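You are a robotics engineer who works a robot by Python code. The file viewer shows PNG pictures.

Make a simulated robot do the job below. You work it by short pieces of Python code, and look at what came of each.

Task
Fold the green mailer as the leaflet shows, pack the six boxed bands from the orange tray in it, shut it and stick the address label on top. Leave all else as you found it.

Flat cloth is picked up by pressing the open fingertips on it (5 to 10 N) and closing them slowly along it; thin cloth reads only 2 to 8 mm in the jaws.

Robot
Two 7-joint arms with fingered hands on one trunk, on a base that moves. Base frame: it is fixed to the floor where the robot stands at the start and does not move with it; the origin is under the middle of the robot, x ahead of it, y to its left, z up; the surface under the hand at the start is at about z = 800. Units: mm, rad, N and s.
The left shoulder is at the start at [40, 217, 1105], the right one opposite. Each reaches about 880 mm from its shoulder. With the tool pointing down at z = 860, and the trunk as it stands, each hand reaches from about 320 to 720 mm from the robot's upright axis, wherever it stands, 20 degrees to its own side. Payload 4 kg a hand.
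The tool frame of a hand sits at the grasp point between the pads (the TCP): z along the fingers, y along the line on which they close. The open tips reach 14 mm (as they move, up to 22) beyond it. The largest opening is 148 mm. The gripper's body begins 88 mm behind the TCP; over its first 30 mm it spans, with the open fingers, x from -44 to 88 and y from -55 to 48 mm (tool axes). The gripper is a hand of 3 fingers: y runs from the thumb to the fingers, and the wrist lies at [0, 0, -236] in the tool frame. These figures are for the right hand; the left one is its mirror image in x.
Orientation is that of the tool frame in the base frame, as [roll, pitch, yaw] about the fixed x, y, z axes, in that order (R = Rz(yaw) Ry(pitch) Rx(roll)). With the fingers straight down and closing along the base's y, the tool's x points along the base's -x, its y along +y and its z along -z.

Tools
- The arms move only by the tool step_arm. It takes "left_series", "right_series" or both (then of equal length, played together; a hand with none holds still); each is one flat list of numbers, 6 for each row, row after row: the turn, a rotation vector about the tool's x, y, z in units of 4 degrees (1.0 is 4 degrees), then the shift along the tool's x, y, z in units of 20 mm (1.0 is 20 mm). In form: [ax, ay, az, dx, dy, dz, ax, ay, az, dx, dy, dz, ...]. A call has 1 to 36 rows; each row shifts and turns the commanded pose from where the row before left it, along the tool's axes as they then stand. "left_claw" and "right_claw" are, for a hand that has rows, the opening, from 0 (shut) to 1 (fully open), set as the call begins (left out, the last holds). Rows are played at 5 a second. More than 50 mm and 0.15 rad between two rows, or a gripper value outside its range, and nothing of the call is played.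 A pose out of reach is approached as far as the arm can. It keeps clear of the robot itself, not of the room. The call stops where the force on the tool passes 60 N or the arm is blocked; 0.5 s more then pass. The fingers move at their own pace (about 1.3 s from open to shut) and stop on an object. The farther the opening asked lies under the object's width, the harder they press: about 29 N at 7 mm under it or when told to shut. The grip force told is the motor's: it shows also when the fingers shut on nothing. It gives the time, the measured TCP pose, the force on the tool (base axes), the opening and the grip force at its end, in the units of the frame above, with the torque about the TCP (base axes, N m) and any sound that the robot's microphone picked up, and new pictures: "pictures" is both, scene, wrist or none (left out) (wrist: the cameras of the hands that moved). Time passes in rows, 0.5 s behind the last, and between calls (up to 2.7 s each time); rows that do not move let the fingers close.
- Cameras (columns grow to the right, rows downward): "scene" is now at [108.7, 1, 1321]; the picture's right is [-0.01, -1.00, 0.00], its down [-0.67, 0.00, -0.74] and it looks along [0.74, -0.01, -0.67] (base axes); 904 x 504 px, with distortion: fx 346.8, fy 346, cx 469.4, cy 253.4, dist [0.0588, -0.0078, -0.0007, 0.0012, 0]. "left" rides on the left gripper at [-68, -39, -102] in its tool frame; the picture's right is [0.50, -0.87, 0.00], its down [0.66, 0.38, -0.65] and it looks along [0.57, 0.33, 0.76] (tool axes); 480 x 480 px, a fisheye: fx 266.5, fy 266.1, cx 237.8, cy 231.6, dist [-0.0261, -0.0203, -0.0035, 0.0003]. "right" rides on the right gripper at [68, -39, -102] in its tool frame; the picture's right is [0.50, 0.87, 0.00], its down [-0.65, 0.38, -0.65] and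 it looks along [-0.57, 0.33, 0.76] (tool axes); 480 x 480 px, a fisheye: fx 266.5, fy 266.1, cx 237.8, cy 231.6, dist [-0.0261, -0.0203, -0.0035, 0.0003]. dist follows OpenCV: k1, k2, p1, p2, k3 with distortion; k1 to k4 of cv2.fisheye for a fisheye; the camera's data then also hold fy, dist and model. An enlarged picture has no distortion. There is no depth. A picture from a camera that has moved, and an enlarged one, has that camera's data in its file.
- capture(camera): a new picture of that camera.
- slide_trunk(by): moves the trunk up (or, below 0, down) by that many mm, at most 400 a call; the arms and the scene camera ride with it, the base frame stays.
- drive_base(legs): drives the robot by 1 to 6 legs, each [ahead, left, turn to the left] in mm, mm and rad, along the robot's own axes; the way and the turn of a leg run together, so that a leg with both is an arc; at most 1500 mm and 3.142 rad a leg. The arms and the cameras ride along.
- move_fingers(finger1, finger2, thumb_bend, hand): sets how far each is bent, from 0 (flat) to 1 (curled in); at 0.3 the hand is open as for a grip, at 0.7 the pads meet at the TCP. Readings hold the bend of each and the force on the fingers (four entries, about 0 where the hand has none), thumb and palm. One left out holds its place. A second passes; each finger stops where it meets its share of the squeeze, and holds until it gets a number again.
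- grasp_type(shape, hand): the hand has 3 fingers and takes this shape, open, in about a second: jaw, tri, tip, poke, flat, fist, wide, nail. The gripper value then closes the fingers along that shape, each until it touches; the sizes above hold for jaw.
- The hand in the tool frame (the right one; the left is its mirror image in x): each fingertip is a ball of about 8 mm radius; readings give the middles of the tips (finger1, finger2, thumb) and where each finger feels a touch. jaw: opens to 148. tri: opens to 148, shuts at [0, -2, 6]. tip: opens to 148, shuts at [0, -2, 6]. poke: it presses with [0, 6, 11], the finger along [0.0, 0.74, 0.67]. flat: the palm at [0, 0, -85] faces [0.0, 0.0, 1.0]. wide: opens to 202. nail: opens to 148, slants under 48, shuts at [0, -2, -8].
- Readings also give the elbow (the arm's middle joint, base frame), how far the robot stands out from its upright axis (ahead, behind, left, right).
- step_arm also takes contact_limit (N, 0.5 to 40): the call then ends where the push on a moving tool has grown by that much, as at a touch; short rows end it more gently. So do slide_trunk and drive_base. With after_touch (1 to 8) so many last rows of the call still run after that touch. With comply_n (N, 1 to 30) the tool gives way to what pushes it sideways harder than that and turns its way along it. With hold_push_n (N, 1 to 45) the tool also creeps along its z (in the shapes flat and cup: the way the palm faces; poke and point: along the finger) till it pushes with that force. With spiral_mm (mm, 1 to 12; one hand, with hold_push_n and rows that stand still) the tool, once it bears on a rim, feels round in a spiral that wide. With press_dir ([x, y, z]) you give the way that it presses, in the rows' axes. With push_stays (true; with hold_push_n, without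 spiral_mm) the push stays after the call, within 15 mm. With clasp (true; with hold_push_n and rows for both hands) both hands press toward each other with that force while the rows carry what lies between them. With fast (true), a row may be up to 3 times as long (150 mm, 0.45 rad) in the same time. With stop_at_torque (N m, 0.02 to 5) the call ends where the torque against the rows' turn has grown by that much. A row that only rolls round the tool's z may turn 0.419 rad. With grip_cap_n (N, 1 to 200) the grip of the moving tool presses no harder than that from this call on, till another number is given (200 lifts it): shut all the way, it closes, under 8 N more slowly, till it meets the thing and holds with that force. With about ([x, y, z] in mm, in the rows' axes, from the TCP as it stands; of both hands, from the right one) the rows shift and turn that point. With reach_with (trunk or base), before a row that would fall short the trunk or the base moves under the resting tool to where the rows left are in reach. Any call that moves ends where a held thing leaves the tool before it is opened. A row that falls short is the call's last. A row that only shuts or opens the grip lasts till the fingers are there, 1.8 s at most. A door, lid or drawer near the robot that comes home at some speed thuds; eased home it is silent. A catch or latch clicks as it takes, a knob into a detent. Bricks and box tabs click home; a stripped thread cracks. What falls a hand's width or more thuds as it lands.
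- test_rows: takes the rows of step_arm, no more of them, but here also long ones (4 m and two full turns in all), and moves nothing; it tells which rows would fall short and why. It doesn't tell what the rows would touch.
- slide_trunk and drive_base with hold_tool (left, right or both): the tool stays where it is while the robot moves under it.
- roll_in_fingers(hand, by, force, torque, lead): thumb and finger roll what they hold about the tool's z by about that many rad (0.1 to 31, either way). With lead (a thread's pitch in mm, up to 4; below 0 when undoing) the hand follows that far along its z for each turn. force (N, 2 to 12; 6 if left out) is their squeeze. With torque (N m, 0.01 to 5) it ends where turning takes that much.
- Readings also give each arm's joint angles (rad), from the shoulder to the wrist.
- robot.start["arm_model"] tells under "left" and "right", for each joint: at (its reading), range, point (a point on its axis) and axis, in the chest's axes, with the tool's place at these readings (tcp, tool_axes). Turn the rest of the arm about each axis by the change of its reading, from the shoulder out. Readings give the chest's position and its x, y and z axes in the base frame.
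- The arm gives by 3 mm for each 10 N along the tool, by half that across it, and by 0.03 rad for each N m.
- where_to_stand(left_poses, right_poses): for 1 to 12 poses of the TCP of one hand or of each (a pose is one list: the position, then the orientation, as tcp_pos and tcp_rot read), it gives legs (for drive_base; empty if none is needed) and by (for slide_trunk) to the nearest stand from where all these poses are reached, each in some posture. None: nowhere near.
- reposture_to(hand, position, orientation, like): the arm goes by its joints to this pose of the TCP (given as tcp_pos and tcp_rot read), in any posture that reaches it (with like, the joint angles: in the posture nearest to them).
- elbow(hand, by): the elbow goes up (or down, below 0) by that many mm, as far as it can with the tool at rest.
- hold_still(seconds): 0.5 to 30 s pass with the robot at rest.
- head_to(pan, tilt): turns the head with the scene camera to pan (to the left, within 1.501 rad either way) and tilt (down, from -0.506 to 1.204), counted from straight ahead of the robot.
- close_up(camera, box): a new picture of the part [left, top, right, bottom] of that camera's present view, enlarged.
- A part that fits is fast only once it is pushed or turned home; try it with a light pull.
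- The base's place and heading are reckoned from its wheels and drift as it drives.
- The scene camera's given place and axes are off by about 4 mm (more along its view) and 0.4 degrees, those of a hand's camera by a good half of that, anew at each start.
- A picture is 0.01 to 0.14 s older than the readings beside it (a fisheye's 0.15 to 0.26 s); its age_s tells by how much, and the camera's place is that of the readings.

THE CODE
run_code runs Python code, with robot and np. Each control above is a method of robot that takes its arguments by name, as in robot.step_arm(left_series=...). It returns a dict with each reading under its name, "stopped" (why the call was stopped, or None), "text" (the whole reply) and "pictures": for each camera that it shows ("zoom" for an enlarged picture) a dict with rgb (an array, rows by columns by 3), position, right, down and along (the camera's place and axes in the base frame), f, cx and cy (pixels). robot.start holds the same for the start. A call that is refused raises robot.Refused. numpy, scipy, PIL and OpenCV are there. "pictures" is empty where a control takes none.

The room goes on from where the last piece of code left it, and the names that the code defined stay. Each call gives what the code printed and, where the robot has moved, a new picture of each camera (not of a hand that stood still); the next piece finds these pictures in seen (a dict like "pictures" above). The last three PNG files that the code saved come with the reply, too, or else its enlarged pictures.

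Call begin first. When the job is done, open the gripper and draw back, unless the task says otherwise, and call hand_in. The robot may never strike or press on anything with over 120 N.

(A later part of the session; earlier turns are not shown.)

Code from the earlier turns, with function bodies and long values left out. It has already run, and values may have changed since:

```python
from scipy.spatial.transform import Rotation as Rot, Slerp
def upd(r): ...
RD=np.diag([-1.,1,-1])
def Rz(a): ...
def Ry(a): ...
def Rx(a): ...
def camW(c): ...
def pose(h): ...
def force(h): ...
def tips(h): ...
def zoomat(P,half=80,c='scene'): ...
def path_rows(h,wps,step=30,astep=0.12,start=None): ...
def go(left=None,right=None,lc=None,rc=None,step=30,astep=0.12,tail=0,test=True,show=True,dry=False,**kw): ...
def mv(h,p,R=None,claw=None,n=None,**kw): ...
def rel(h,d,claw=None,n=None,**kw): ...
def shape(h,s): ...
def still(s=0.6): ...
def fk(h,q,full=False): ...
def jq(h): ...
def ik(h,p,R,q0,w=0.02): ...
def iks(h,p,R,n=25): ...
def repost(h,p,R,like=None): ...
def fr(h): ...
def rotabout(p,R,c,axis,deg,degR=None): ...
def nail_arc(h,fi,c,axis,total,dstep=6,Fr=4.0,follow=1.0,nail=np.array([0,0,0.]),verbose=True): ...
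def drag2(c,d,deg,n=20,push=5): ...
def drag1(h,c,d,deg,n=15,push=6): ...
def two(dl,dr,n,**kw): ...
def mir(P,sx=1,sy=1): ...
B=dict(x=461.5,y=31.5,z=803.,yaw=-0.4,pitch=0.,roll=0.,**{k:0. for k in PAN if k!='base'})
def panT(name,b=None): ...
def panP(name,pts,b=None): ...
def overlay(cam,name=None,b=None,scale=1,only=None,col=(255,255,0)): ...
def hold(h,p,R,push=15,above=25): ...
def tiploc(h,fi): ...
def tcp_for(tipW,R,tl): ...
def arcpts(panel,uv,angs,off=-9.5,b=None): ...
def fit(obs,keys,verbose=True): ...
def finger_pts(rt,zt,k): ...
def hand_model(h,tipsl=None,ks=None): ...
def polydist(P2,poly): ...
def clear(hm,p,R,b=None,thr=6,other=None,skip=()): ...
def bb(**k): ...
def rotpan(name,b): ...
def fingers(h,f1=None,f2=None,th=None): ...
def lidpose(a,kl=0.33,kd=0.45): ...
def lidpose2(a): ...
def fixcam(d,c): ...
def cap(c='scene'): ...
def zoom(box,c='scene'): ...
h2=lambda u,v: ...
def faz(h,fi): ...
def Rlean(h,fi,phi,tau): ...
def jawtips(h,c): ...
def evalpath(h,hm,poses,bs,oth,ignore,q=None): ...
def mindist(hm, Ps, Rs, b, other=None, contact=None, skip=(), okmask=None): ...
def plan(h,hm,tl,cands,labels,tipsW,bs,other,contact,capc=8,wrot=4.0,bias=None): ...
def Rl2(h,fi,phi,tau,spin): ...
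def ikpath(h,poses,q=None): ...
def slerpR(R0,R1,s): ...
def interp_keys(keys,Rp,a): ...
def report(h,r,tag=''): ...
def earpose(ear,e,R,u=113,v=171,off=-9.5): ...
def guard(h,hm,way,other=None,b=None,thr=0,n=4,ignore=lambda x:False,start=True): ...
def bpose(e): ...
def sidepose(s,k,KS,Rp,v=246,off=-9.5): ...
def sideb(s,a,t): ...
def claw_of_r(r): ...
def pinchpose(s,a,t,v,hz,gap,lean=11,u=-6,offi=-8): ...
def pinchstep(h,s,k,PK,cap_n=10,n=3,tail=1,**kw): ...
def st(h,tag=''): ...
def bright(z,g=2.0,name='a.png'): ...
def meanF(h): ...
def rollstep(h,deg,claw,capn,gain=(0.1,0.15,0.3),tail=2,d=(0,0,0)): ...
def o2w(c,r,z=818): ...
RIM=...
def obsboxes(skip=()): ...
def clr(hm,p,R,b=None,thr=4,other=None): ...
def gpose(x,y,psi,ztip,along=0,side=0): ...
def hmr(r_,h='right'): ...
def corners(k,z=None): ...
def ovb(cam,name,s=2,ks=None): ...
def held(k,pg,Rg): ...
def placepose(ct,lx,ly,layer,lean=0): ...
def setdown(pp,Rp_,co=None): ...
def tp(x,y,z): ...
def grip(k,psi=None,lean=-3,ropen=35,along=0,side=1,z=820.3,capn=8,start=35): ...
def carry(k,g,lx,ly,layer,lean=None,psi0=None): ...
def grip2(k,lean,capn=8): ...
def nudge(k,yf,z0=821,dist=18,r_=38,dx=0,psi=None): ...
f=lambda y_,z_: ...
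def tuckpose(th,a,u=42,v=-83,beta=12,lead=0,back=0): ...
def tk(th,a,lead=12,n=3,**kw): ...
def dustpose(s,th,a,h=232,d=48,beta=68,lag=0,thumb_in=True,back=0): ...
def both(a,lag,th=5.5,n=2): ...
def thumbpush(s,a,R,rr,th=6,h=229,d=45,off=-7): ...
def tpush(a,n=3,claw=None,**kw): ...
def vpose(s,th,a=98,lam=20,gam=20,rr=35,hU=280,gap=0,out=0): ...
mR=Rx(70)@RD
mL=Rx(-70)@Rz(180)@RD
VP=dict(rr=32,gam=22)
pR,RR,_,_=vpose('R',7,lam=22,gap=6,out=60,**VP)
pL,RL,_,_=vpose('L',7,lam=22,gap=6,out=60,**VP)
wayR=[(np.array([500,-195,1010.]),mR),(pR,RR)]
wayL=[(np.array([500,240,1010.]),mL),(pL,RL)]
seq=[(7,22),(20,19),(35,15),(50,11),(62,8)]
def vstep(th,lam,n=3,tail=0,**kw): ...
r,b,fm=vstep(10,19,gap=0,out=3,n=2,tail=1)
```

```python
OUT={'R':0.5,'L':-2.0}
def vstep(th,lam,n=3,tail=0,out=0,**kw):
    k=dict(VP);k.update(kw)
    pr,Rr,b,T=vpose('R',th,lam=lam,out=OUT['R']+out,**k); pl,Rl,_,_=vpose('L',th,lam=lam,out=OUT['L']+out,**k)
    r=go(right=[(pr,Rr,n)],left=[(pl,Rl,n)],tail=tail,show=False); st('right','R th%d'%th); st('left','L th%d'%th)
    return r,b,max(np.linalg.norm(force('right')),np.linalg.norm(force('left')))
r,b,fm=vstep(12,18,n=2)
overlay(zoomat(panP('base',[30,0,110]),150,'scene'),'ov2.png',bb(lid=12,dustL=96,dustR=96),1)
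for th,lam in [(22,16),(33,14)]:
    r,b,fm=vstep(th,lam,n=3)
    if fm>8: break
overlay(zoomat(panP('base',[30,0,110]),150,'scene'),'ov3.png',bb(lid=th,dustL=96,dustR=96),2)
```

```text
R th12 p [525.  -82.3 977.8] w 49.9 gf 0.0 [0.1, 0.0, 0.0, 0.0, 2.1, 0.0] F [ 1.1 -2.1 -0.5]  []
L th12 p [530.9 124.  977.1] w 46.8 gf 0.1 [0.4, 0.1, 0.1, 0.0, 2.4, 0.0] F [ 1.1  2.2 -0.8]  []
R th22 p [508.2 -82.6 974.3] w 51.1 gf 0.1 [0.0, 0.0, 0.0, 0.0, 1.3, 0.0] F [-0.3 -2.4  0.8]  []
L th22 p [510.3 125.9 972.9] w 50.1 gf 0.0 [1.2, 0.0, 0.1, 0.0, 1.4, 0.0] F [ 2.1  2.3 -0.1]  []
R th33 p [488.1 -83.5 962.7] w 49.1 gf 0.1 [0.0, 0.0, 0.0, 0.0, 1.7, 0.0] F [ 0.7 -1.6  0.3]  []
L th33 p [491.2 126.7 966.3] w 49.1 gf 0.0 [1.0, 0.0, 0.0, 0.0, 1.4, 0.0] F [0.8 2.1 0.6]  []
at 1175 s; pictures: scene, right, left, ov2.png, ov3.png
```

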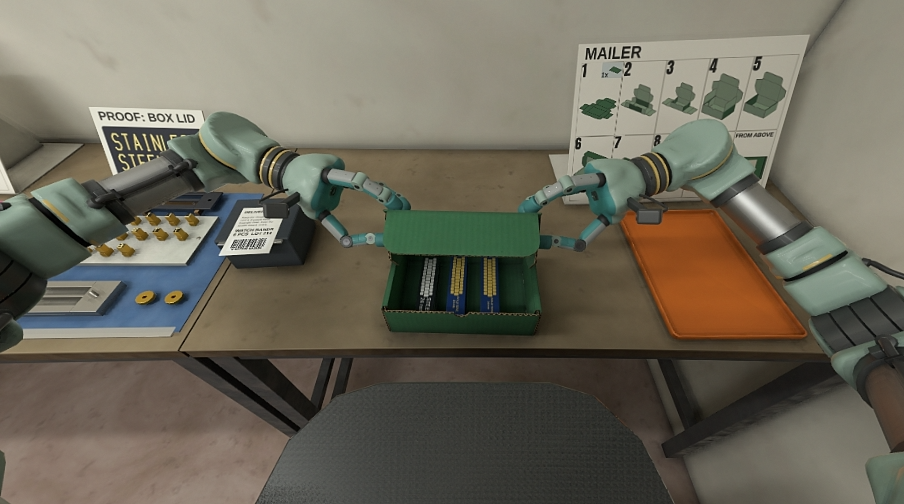

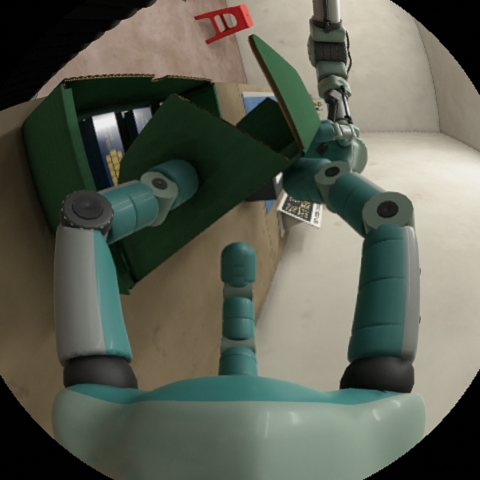

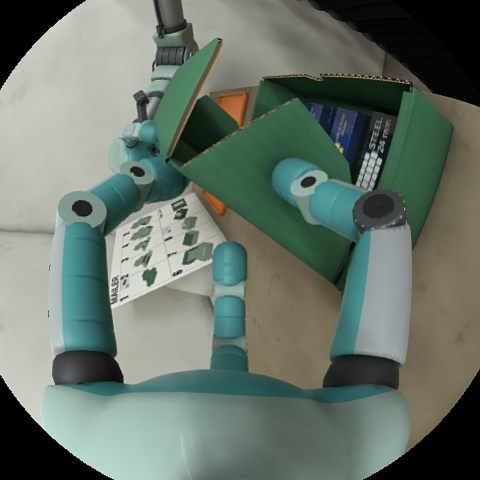

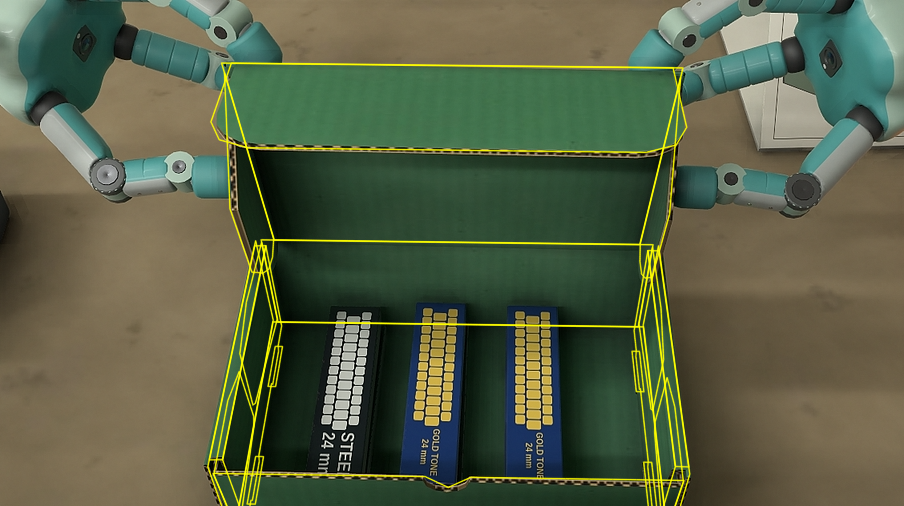

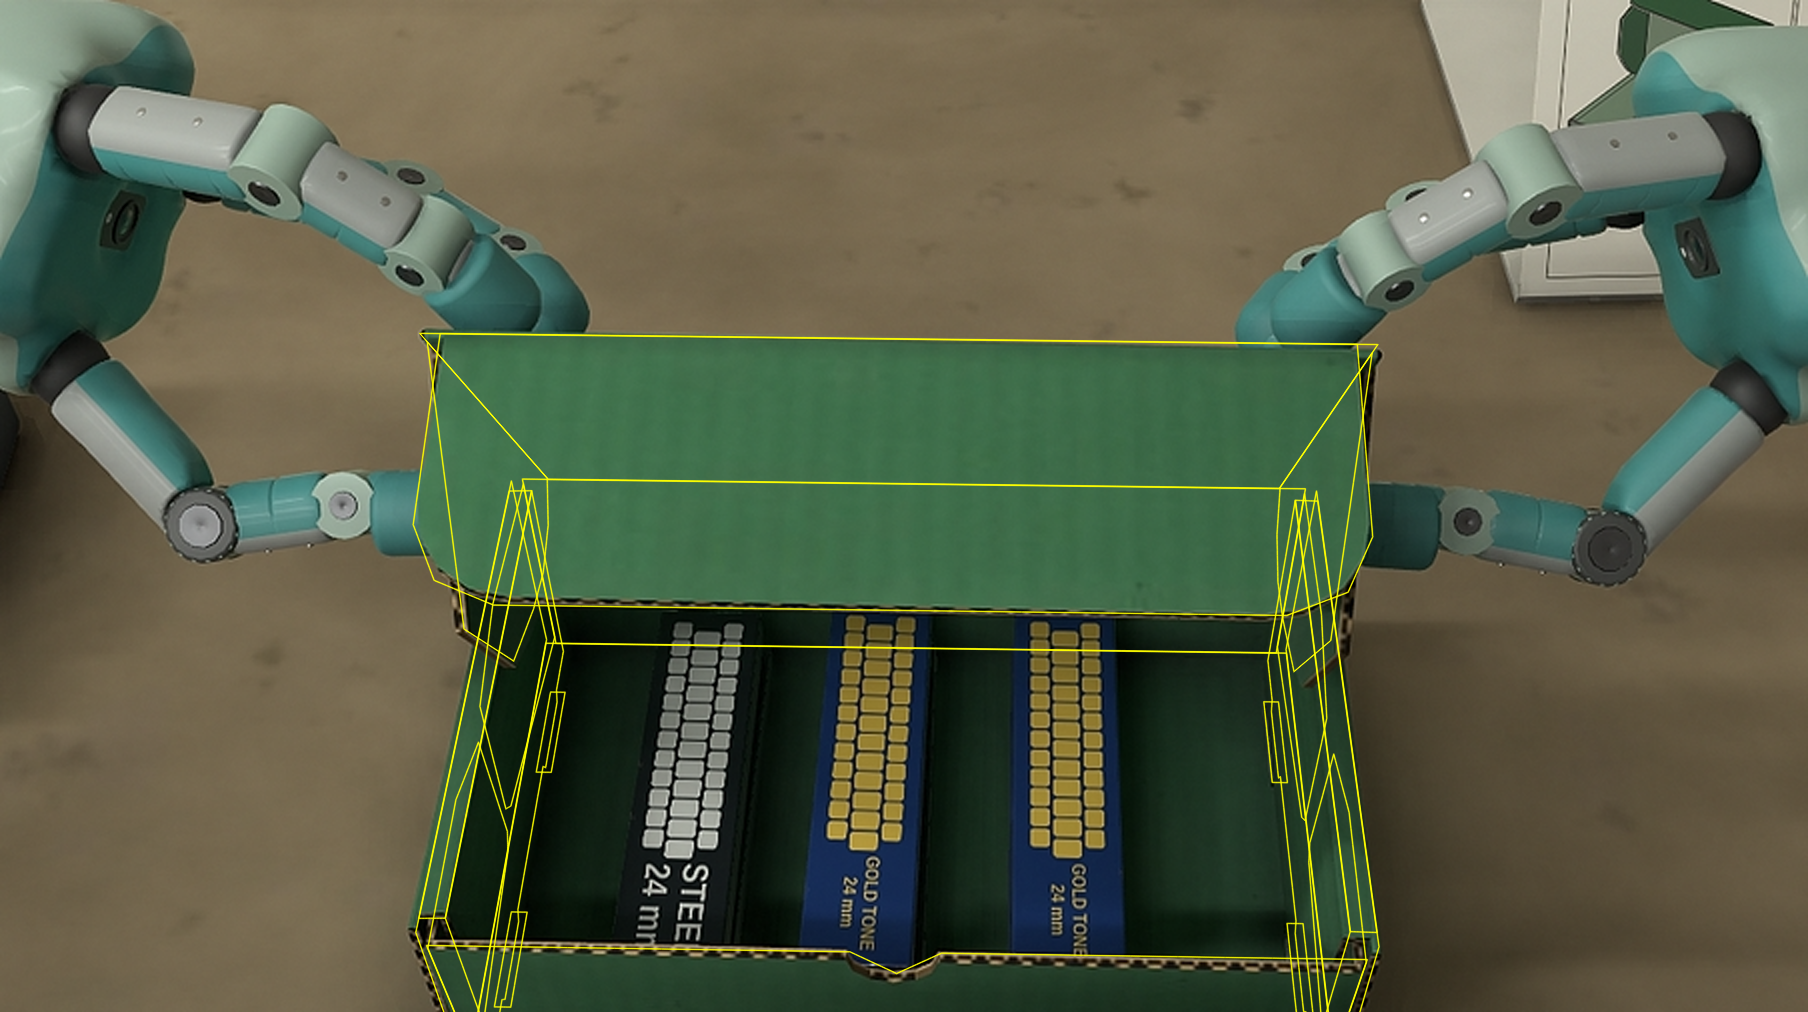

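```python
for th,lam in [(42,12),(50,10),(57,9)]:
    r,b,fm=vstep(th,lam,n=3)
    if fm>7: break
print(r.get('right_touch'),r.get('left_touch'))
b=bb(lid=th,dustL=94,dustR=94,back=89.5)
overlay(zoomat(panP('base',[30,0,110]),150,'scene'),'ov3.png',b,2); overlay(cap('right'),'ov.png',b,2); overlay(cap('left'),'ov2.png',b,2)
```

```text
R th42 p [472.8 -80.5 955.4] w 49.0 gf 0.1 [0.0, 0.1, 0.1, 0.0, 1.9, 0.0] F [ 0.2 -1.6 -0.7]  []
L th42 p [475.7 125.3 954.4] w 49.3 gf 0.1 [1.3, 0.1, 0.1, 0.1, 2.0, 0.0] F [0.9 1.1 1. ]  []
R th50 p [461.8 -80.8 945.4] w 50.7 gf 0.1 [0.0, 0.0, 0.0, 0.1, 1.1, 0.0] F [-0.1 -1.  -1.2]  []
L th50 p [465.5 124.5 945.1] w 47.0 gf 0.1 [1.6, 0.0, 0.0, 0.1, 1.7, 0.0] F [0.3 1.9 2.4]  []
R th57 p [454.  -83.8 933.8] w 49.0 gf 0.0 [0.0, 0.1, 0.1, 0.0, 1.0, 0.1] F [-0.5 -1.2 -0.1]  []
L th57 p [456.5 125.6 932.9] w 49.4 gf 0.0 [1.0, 0.0, 0.0, 0.1, 1.3, 0.0] F [0.5 1.2 0.7]  []
[None, None, [-2.0, -31.9, 13.5]] [[-29.3, 12.2, 15.0], None, [1.6, -30.7, 12.5]]
at 1179 s; pictures: scene, right, left, ov3.png, ov.png, ov2.png
```

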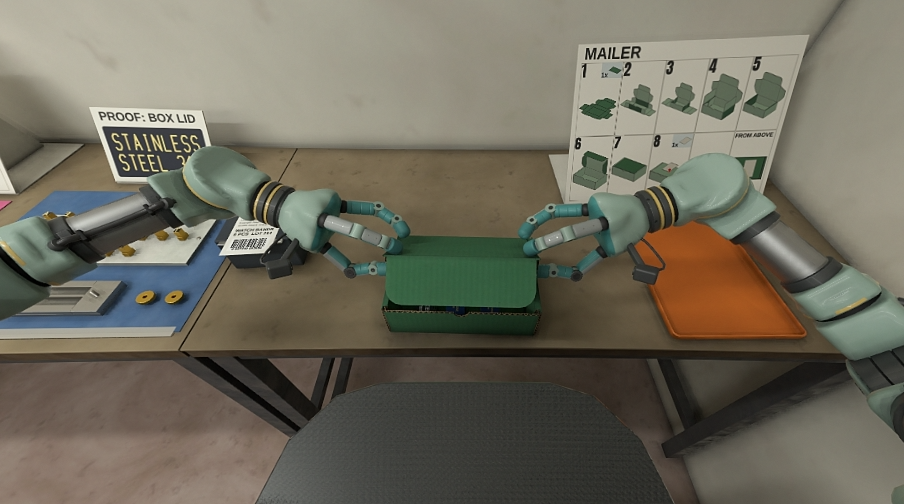

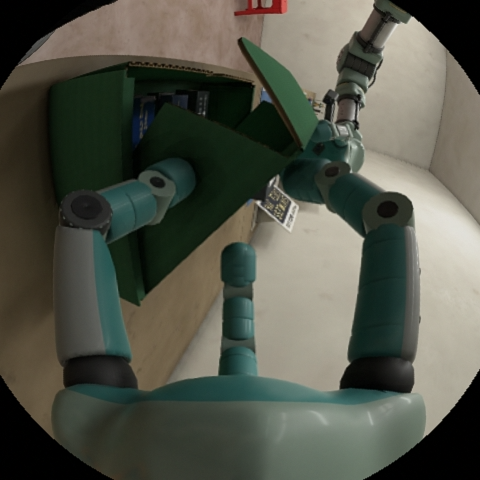

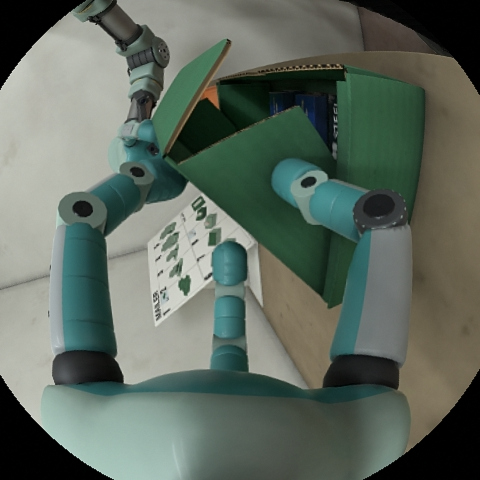

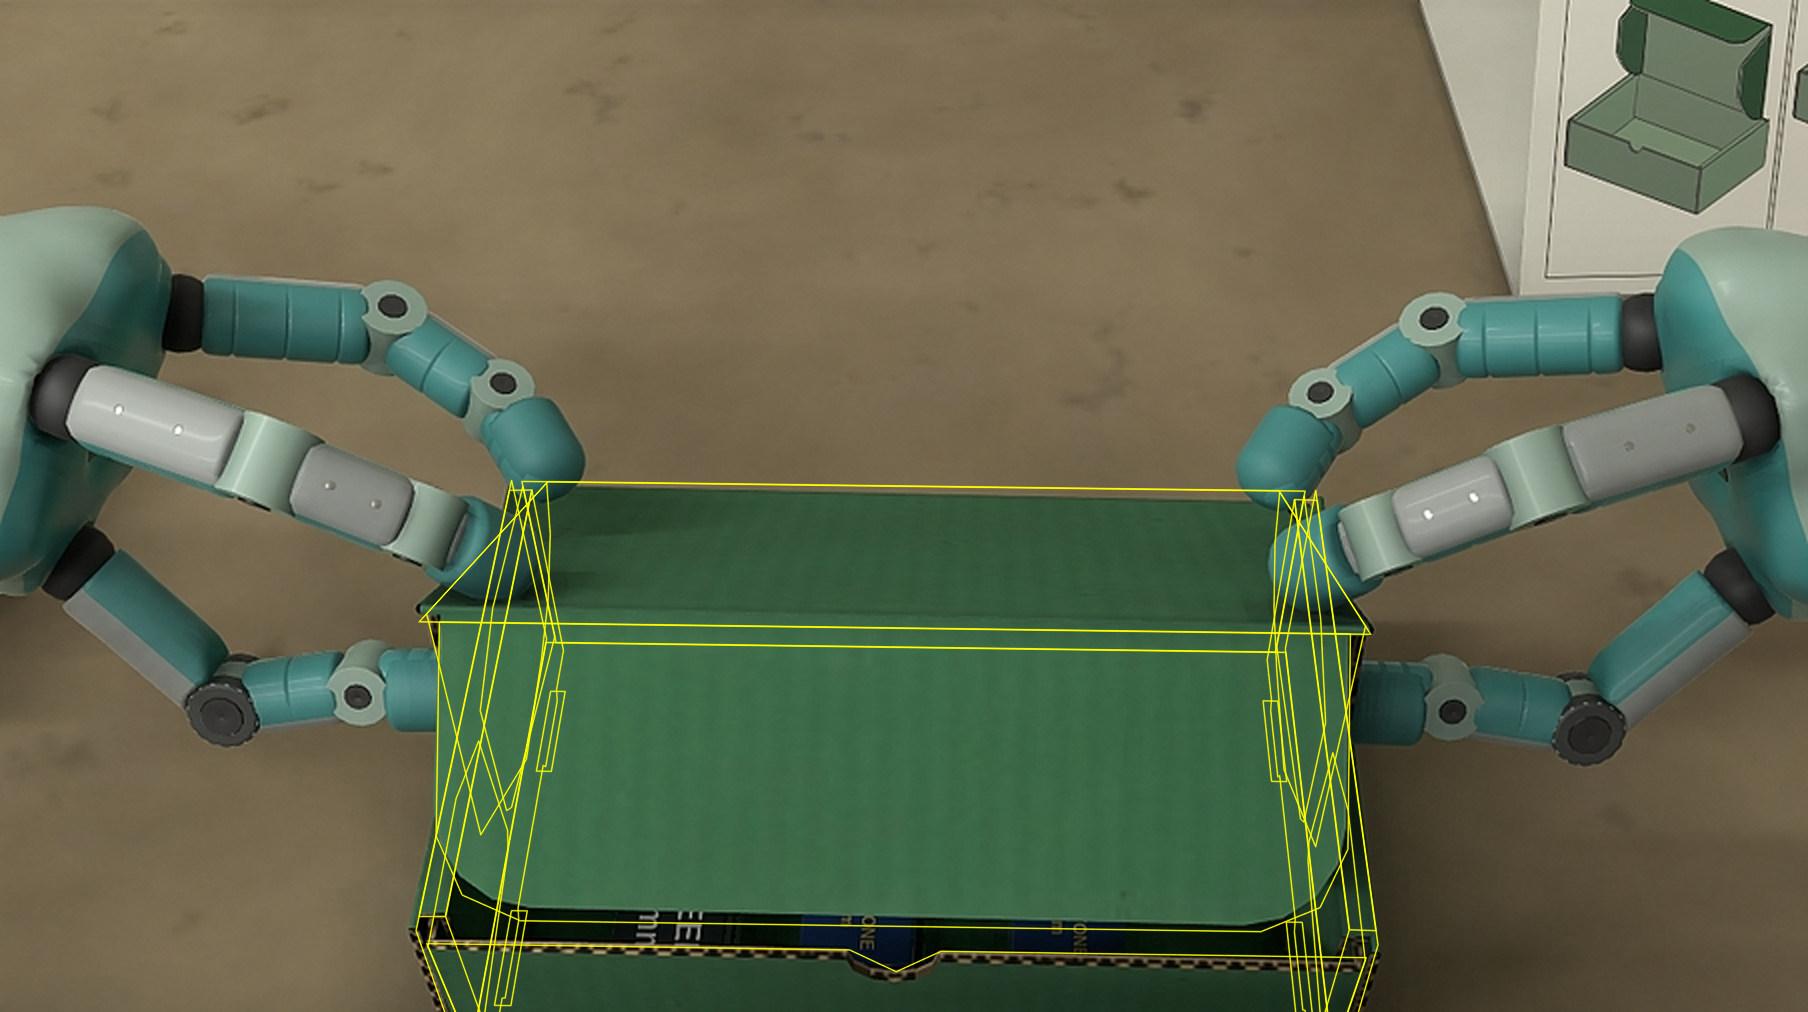

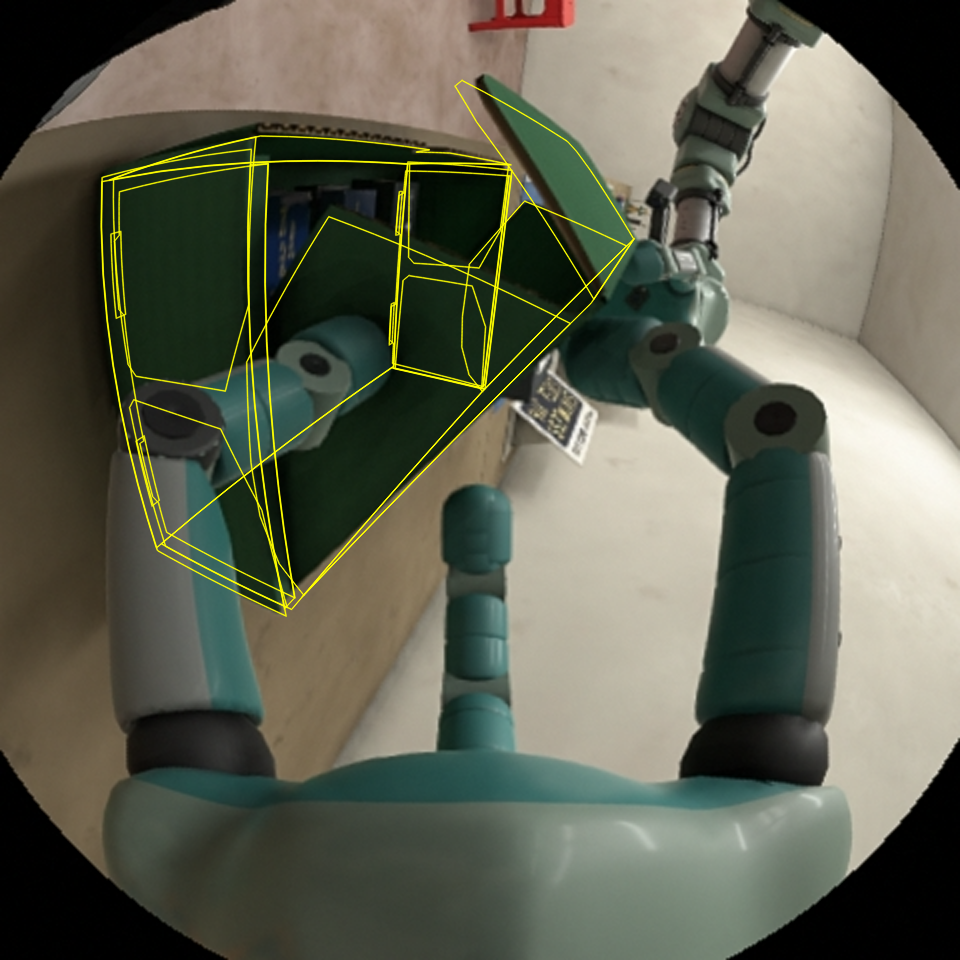

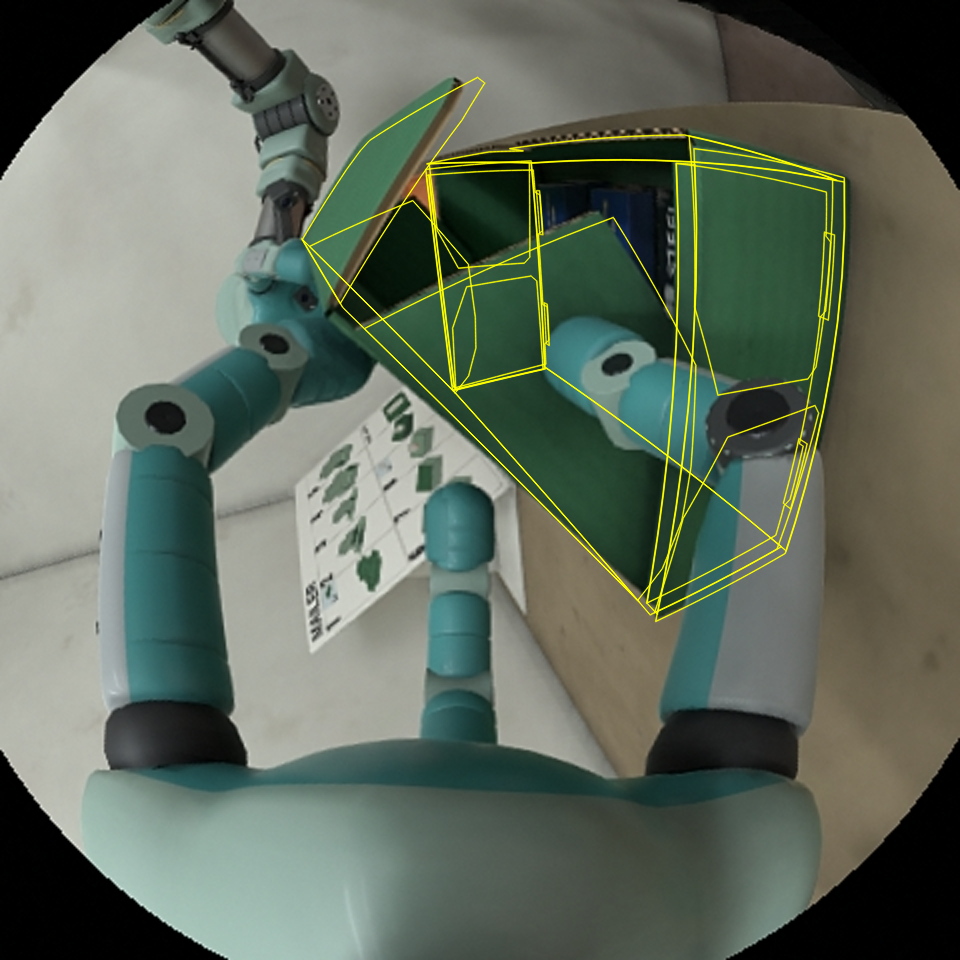

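```python
B.update(back=91,lid=54.5,tuck=72,dustL=90,dustR=90,front=85.5,x=464.3)
overlay(cap('left'),'ov2.png',B,2)
pl,Rl=pose('left'); T=tips('left'); Rk,_=panT('lid')
pl2,Rl2_=rotabout(pl,Rl,T[0],Rk[:,0],14)
if (pl2+Rl2_@np.array([0,-32,6]))[1]<T[2][1]: pl2,Rl2_=rotabout(pl,Rl,T[0],Rk[:,0],-14)
print('left thumb moves',(pl2+Rl2_@np.array([0,-32,6]))-T[2])
def tvpose(th,a,u=28,rr=43,v=-8,offF=-9,offT=-10,dF=0):
    b=bb(lid=th-(B['back']-90),tuck=a); Rk,t=panT('lid',b)
    F=panP('tuck',[292.5+u,v,offF-dF],b); Fl=Rk.T@(F-t)
    Tl=np.array([Fl[0]-np.sqrt((1.5*rr)**2-(Fl[2]-offT)**2),v,offT]); T=Rk@Tl+t
    yv=(F-T)/np.linalg.norm(F-T); xv=-Rk[:,1]; z=np.cross(xv,yv)
    R=np.stack([xv,yv,z],1)
    return T+yv*rr-6*z,R,b,292.5-Tl[0]
for th,a in [(55.5,68),(56,80),(56,92),(57,105),(65,105),(72,105)]:
    p,R,b,s=tvpose(th,a); print(th,a,p.round(0),(p-236*R[:,2]).round(0),round(s),clr(hmr(43),p,R,b,thr=8,other=(hand_model('left'),pl2,Rl2_) if a<70 else None))
pr,Rr=pose('right')
r=go(left=[(pl2,Rl2_,3)],right=[(pr+[0,-12,3],Rr,3),(pr+[0,-55,15],Rr)],show=False,tail=1); st('left'); st('right')
```

```text
left thumb moves [3.3  8.28 5.59]
55.5 68 [411.  16. 954.] [ 428.   16. 1189.] 37 [('tuck', 'f1d', -2), ('tuck', 'f0d', -2), ('lid', 'f2d', -1)]
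56 80 [412.  16. 949.] [ 412.   16. 1185.] 40 [('tuck', 'f1d', -2), ('tuck', 'f0d', -2), ('lid', 'f2d', 0)]
56 92 [415.  16. 944.] [ 405.   16. 1180.] 44 [('tuck', 'f1d', -2), ('tuck', 'f0d', -2), ('lid', 'f2d', 0)]
57 105 [419.  16. 938.] [ 400.   16. 1173.] 50 [('tuck', 'f1d', -2), ('tuck', 'f0d', -2), ('lid', 'f2d', 0)]
65 105 [411.  16. 921.] [ 359.   17. 1151.] 50 [('tuck', 'f1d', -2), ('tuck', 'f0d', -2), ('lid', 'f2d', 0)]
72 105 [406.  16. 905.] [ 327.   17. 1128.] 50 [('tuck', 'f1d', -2), ('tuck', 'f0d', -2), ('lid', 'f2d', -1)]
 p [459.1 128.2 935.8] w 47.9 gf 0.1 [1.9, 0.1, 0.0, 0.0, 0.0, 0.0] F [ 0.9 -0.3  1. ]  []
 p [ 454.6 -138.5  947.4] w 51.3 gf 0.1 [0.0, 0.1, 0.0, 0.0, 0.0, 0.0] F [ 0.2  0.6 -0.2]  []
at 1181 s; pictures: scene, right, left, ov2.png
```

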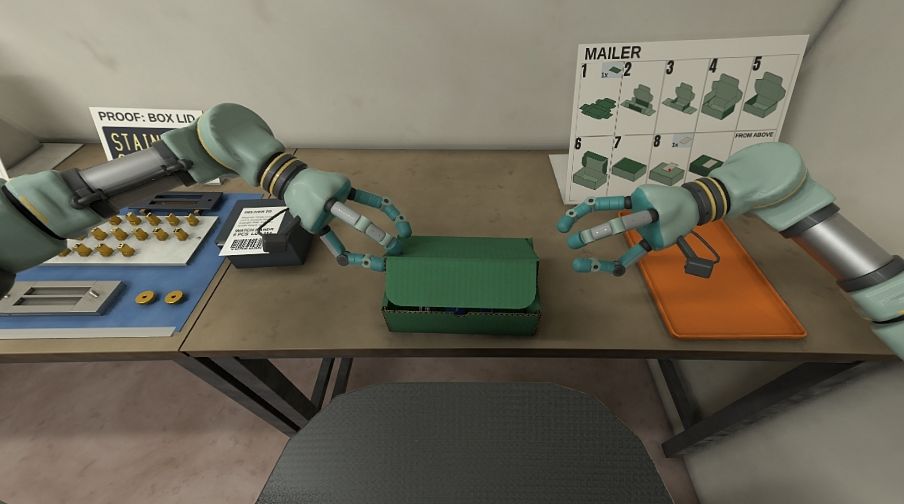

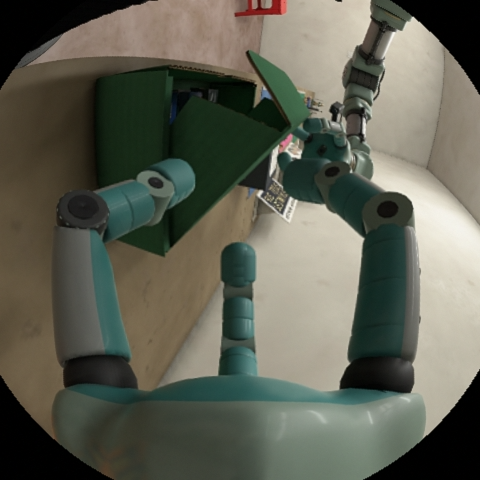

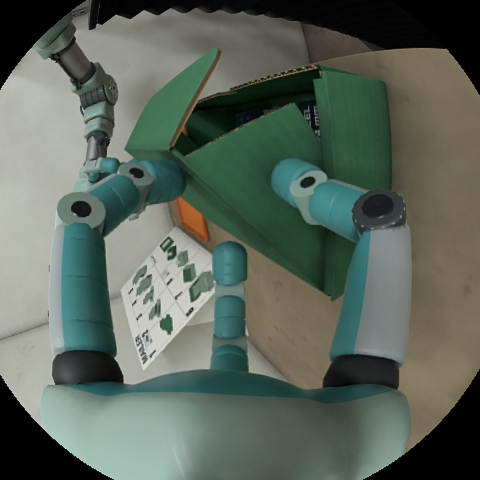

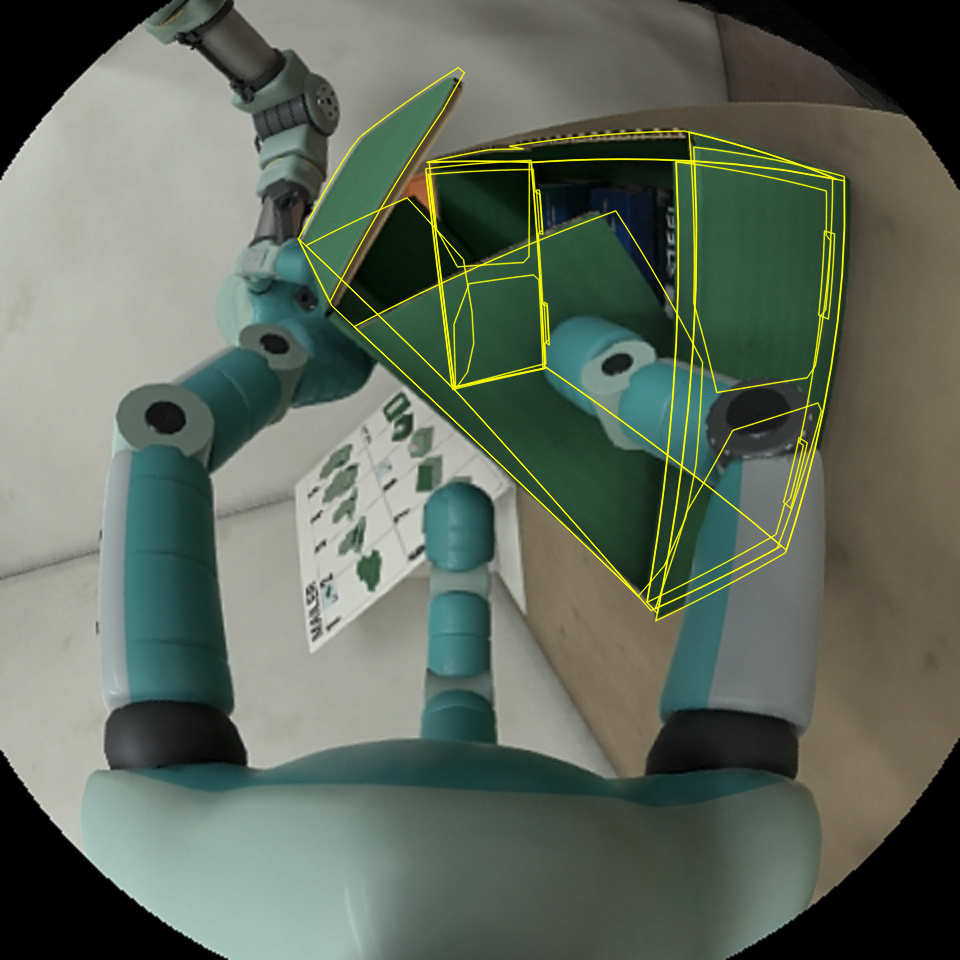

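```python
p,R,b,s=tvpose(55.5,68)
oth=(hand_model('left'),*pose('left'))
way=[(np.array([440,-165,1000.]),Rx(42)@Rz(10)@RD),(np.array([412,-90,1025.]),Rx(12)@Rz(65)@RD),(p+[0,0,35],R),(p+[0,0,12],R)]
guard('right',hmr(43),way,other=oth,thr=4)
r=go(right=way,rc=claw_of_r(43),step=28,tail=2); print(jq('right'),[l for l in r['text'].split('\n') if 'stands out' in l or 'elbow' in l])
overlay(cap('right'),'ov.png',B,2); overlay(cap('left'),'ov2.png',B,2)
```

```text
t 1186.8 stopped: None
  R p [410.9  17.7 966.5] z [-0.07 -0.   -1.  ] y [-1.    0.02  0.07] F [ 0.3 -0.5 -0.4] w 71.4 gf 0.0 ff [0.0, 0.1, 0.1, 0.0, 0.1, 0.0]
   >> left_touch: [[-29.7, 11.1, 14.6], -, -]
[ 1.72  0.25 -1.44  1.88 -2.01  2.07  0.98] ['left_elbow: [454.9, 435.8, 1061.8]', 'right_elbow: [485.7, -328.9, 1163.7]', 'stands out: [564.0, 276.0, 553.0, 332.0]']
at 1187 s; pictures: scene, right, ov.png, ov2.png
```

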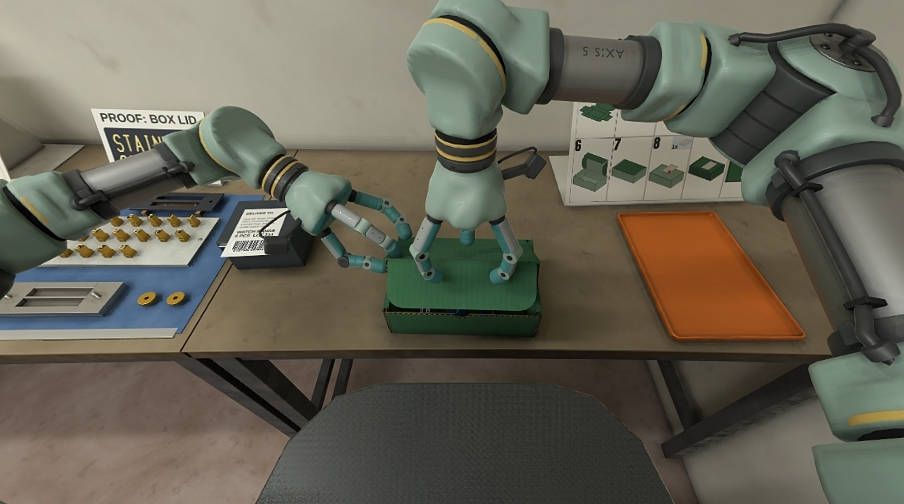

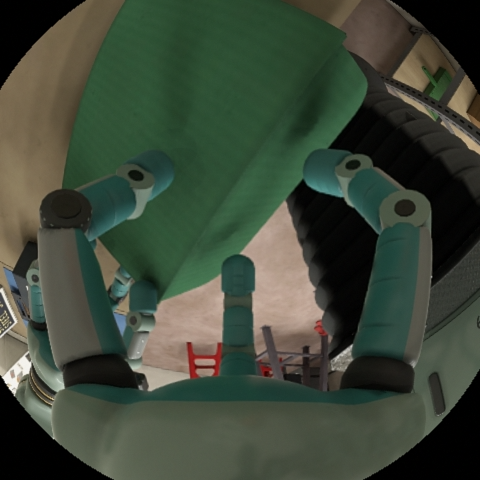

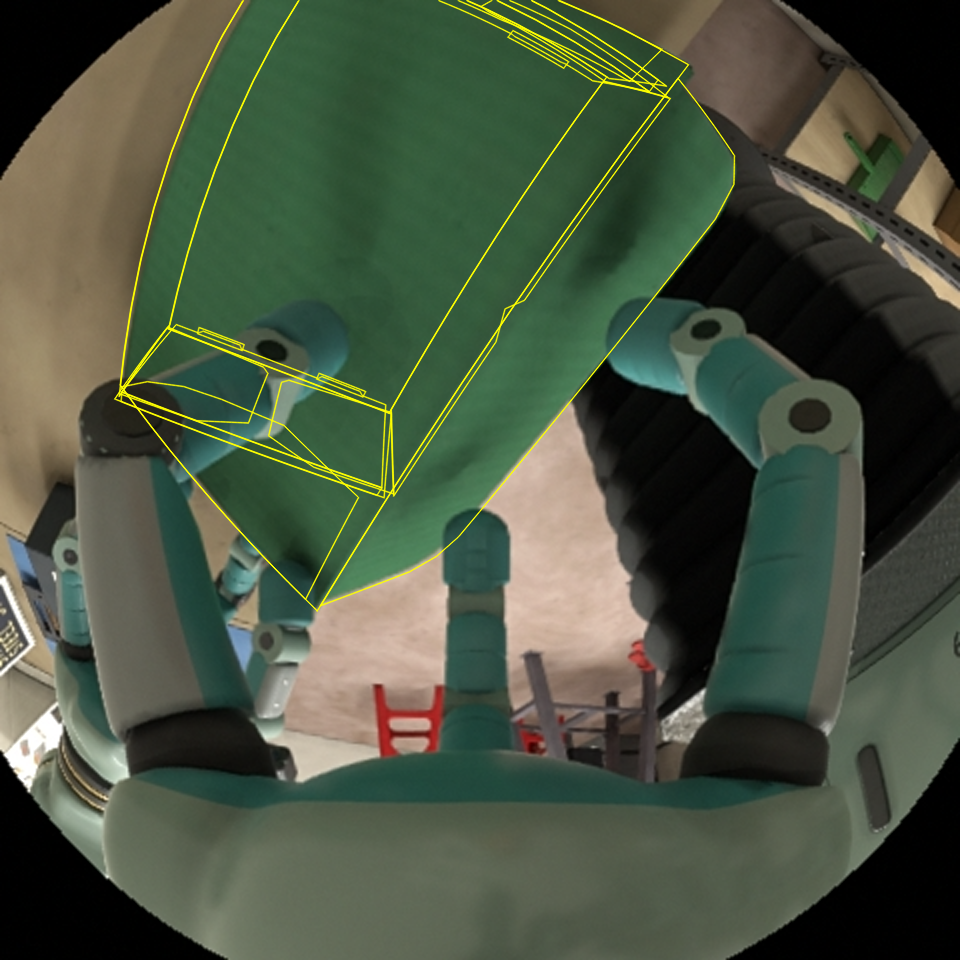

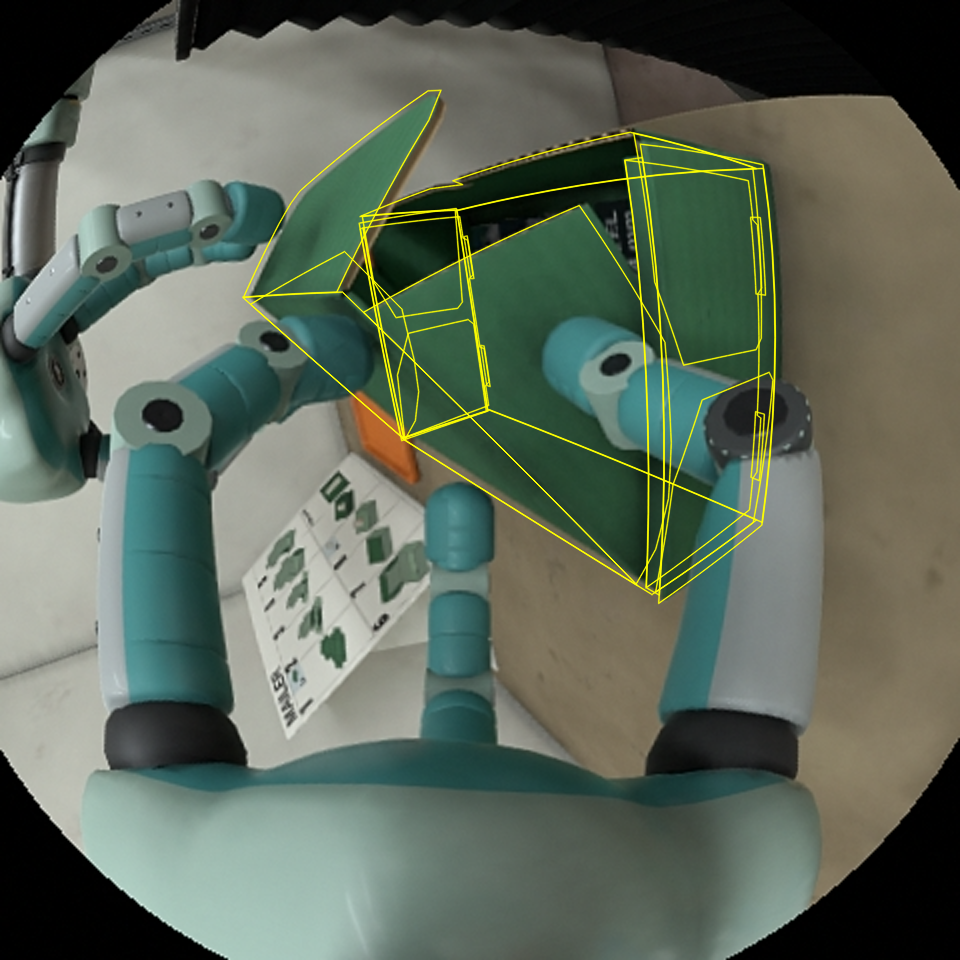

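```python
p,R,b,s=tvpose(56,69)
r=go(right=[(p,R,4)],tail=1,show=False); st('right'); st('left'); print(r.get('right_touch'))
Rb=Rz(B['yaw'])@Ry(8)@Rz(90)@RD; hmB=hmr(37,'left')
for x in (90,88,86):
    pb=tcp_for(panP('base',[x,0,55]),Rb,np.array([0,18.5,6])); print(x,pb.round(1),clr(hmB,pb,Rb,thr=6,other=(hand_model('right'),p,R)))
pb=tcp_for(panP('base',[88,0,55]),Rb,np.array([0,18.5,6]))
pl,Rl=pose('left')
way=[(pl+[8,12,14],Rl,2),(pl+[25,55,30],Rl),(np.array([560,190,960.]),Rx(-35)@Rz(140)@RD),(np.array([600,110,930.]),Rx(-10)@Rz(100)@RD),(pb+[22,0,25],Rb),(pb+[12,0,0],Rb)]
oth=(hand_model('right'),*pose('right'))
try: guard('left',hmB,way[1:],other=oth,thr=3)
except Exception as e: print(e)
go(left=way+[(pb,Rb)],dry=True)
```

```text
p [410.5  15.3 953.4] w 71.4 gf 0.0 [0.0, 0.1, 0.0, 0.0, 0.0, 0.1] F [-0.2 -0.2 -0.6]  []
 p [459.6 129.  935.4] w 49.1 gf 0.1 [0.5, 0.0, 0.0, 0.1, 0.0, 0.0] F [0.3 0.5 0. ]  []
None
90 [573.4  21.5 861.2] [('back', 'f0m', 2), ('back', 'f1m', 2), ('lid', 'f0m', 2), ('lid', 'f1m', 2), ('back', 'f1d', 4), ('back', 'f0d', 4)]
88 [571.4  21.5 861.2] [('back', 'f0m', 0), ('back', 'f1m', 0), ('lid', 'f0m', 0), ('lid', 'f1m', 0), ('back', 'f1d', 2), ('back', 'f0d', 2), ('lid', 'f1d', 4), ('lid', 'f0d', 4)]
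86 [569.4  21.5 861.2] [('back', 'f0m', -2), ('back', 'f1m', -2), ('lid', 'f0m', -2), ('lid', 'f1m', -2), ('back', 'f1d', 0), ('back', 'f0d', 0), ('lid', 'f1d', 2), ('lid', 'f0d', 2)]
every row is in reach
left fingertips at the last pose, as now bent (base frame): [[655.0, -38.0, 858.0], [648.0, -93.0, 858.0], [698.0, -72.0, 851.0]]
at 1188 s; pictures: scene, right
```

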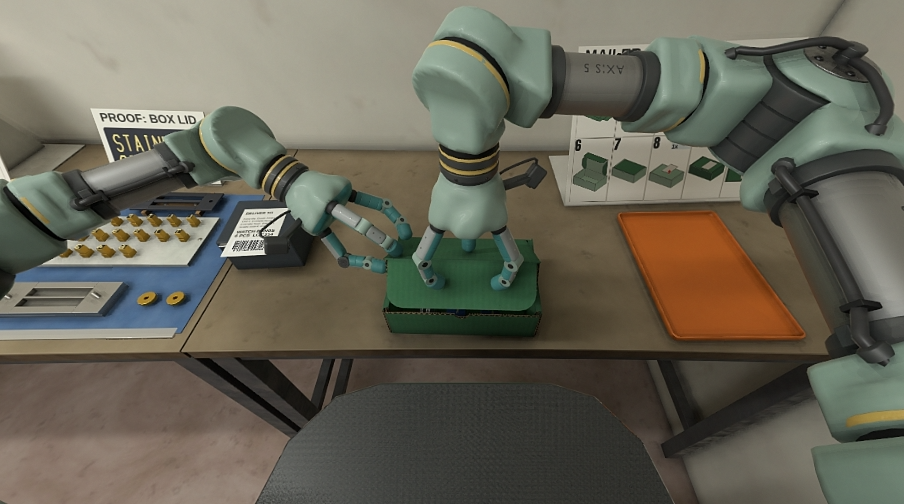

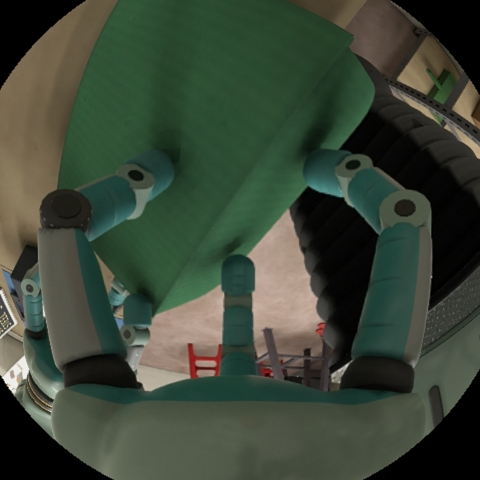

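```python
r=go(left=way[:2],show=False); st('left'); st('right')
r=go(left=way[2:],lc=claw_of_r(37),step=25,tail=1,show=False); st('left'); st('right')
r=go(left=[(pb,Rb,4)],contact_limit=2,tail=1,show=False); st('left'); st('right'); print(r.get('left_touch'),tips('left').round(1))
overlay(zoomat(panP('base',[0,0,90]),130,'scene'),'ov3.png',B,2); overlay(cap('left'),'ov2.png',B,2)
```

```text
p [483.6 181.4 966.6] w 48.8 gf 0.1 [0.0, 0.0, 0.1, 0.0, 0.1, 0.1] F [-0.1  0.8  0. ]  []
 p [410.3  15.3 953.3] w 70.6 gf 0.1 [0.0, 0.0, 0.1, 0.0, 0.8, 0.0] F [-0.6 -0.4  0.3]  []
 p [583.   22.4 860.3] w 58.6 gf 0.1 [0.1, 0.0, 0.0, 0.0, 0.0, 0.1] F [-0.3 -0.2  0.2]  []
 p [409.5  14.6 953.7] w 70.1 gf 0.1 [0.0, 0.0, 0.0, 0.0, 1.5, 0.1] F [ 1.4 -0.5  1.2]  []
 p [571.5  21.6 861.6] w 58.6 gf 0.1 [0.0, 0.0, 0.0, 0.1, 0.0, 0.0] F [-0.5 -0.4  0.5]  []
 p [409.4  14.5 953.4] w 71.5 gf 0.1 [0.0, 0.0, 0.0, 0.0, 1.1, 0.0] F [ 0.7 -0.   1.3]  []
None [[553.6  53.9 857.7]
 [551.8  -9.7 857.5]
 [607.   19.8 850.9]]
at 1198 s; pictures: scene, left, ov3.png, ov2.png
```

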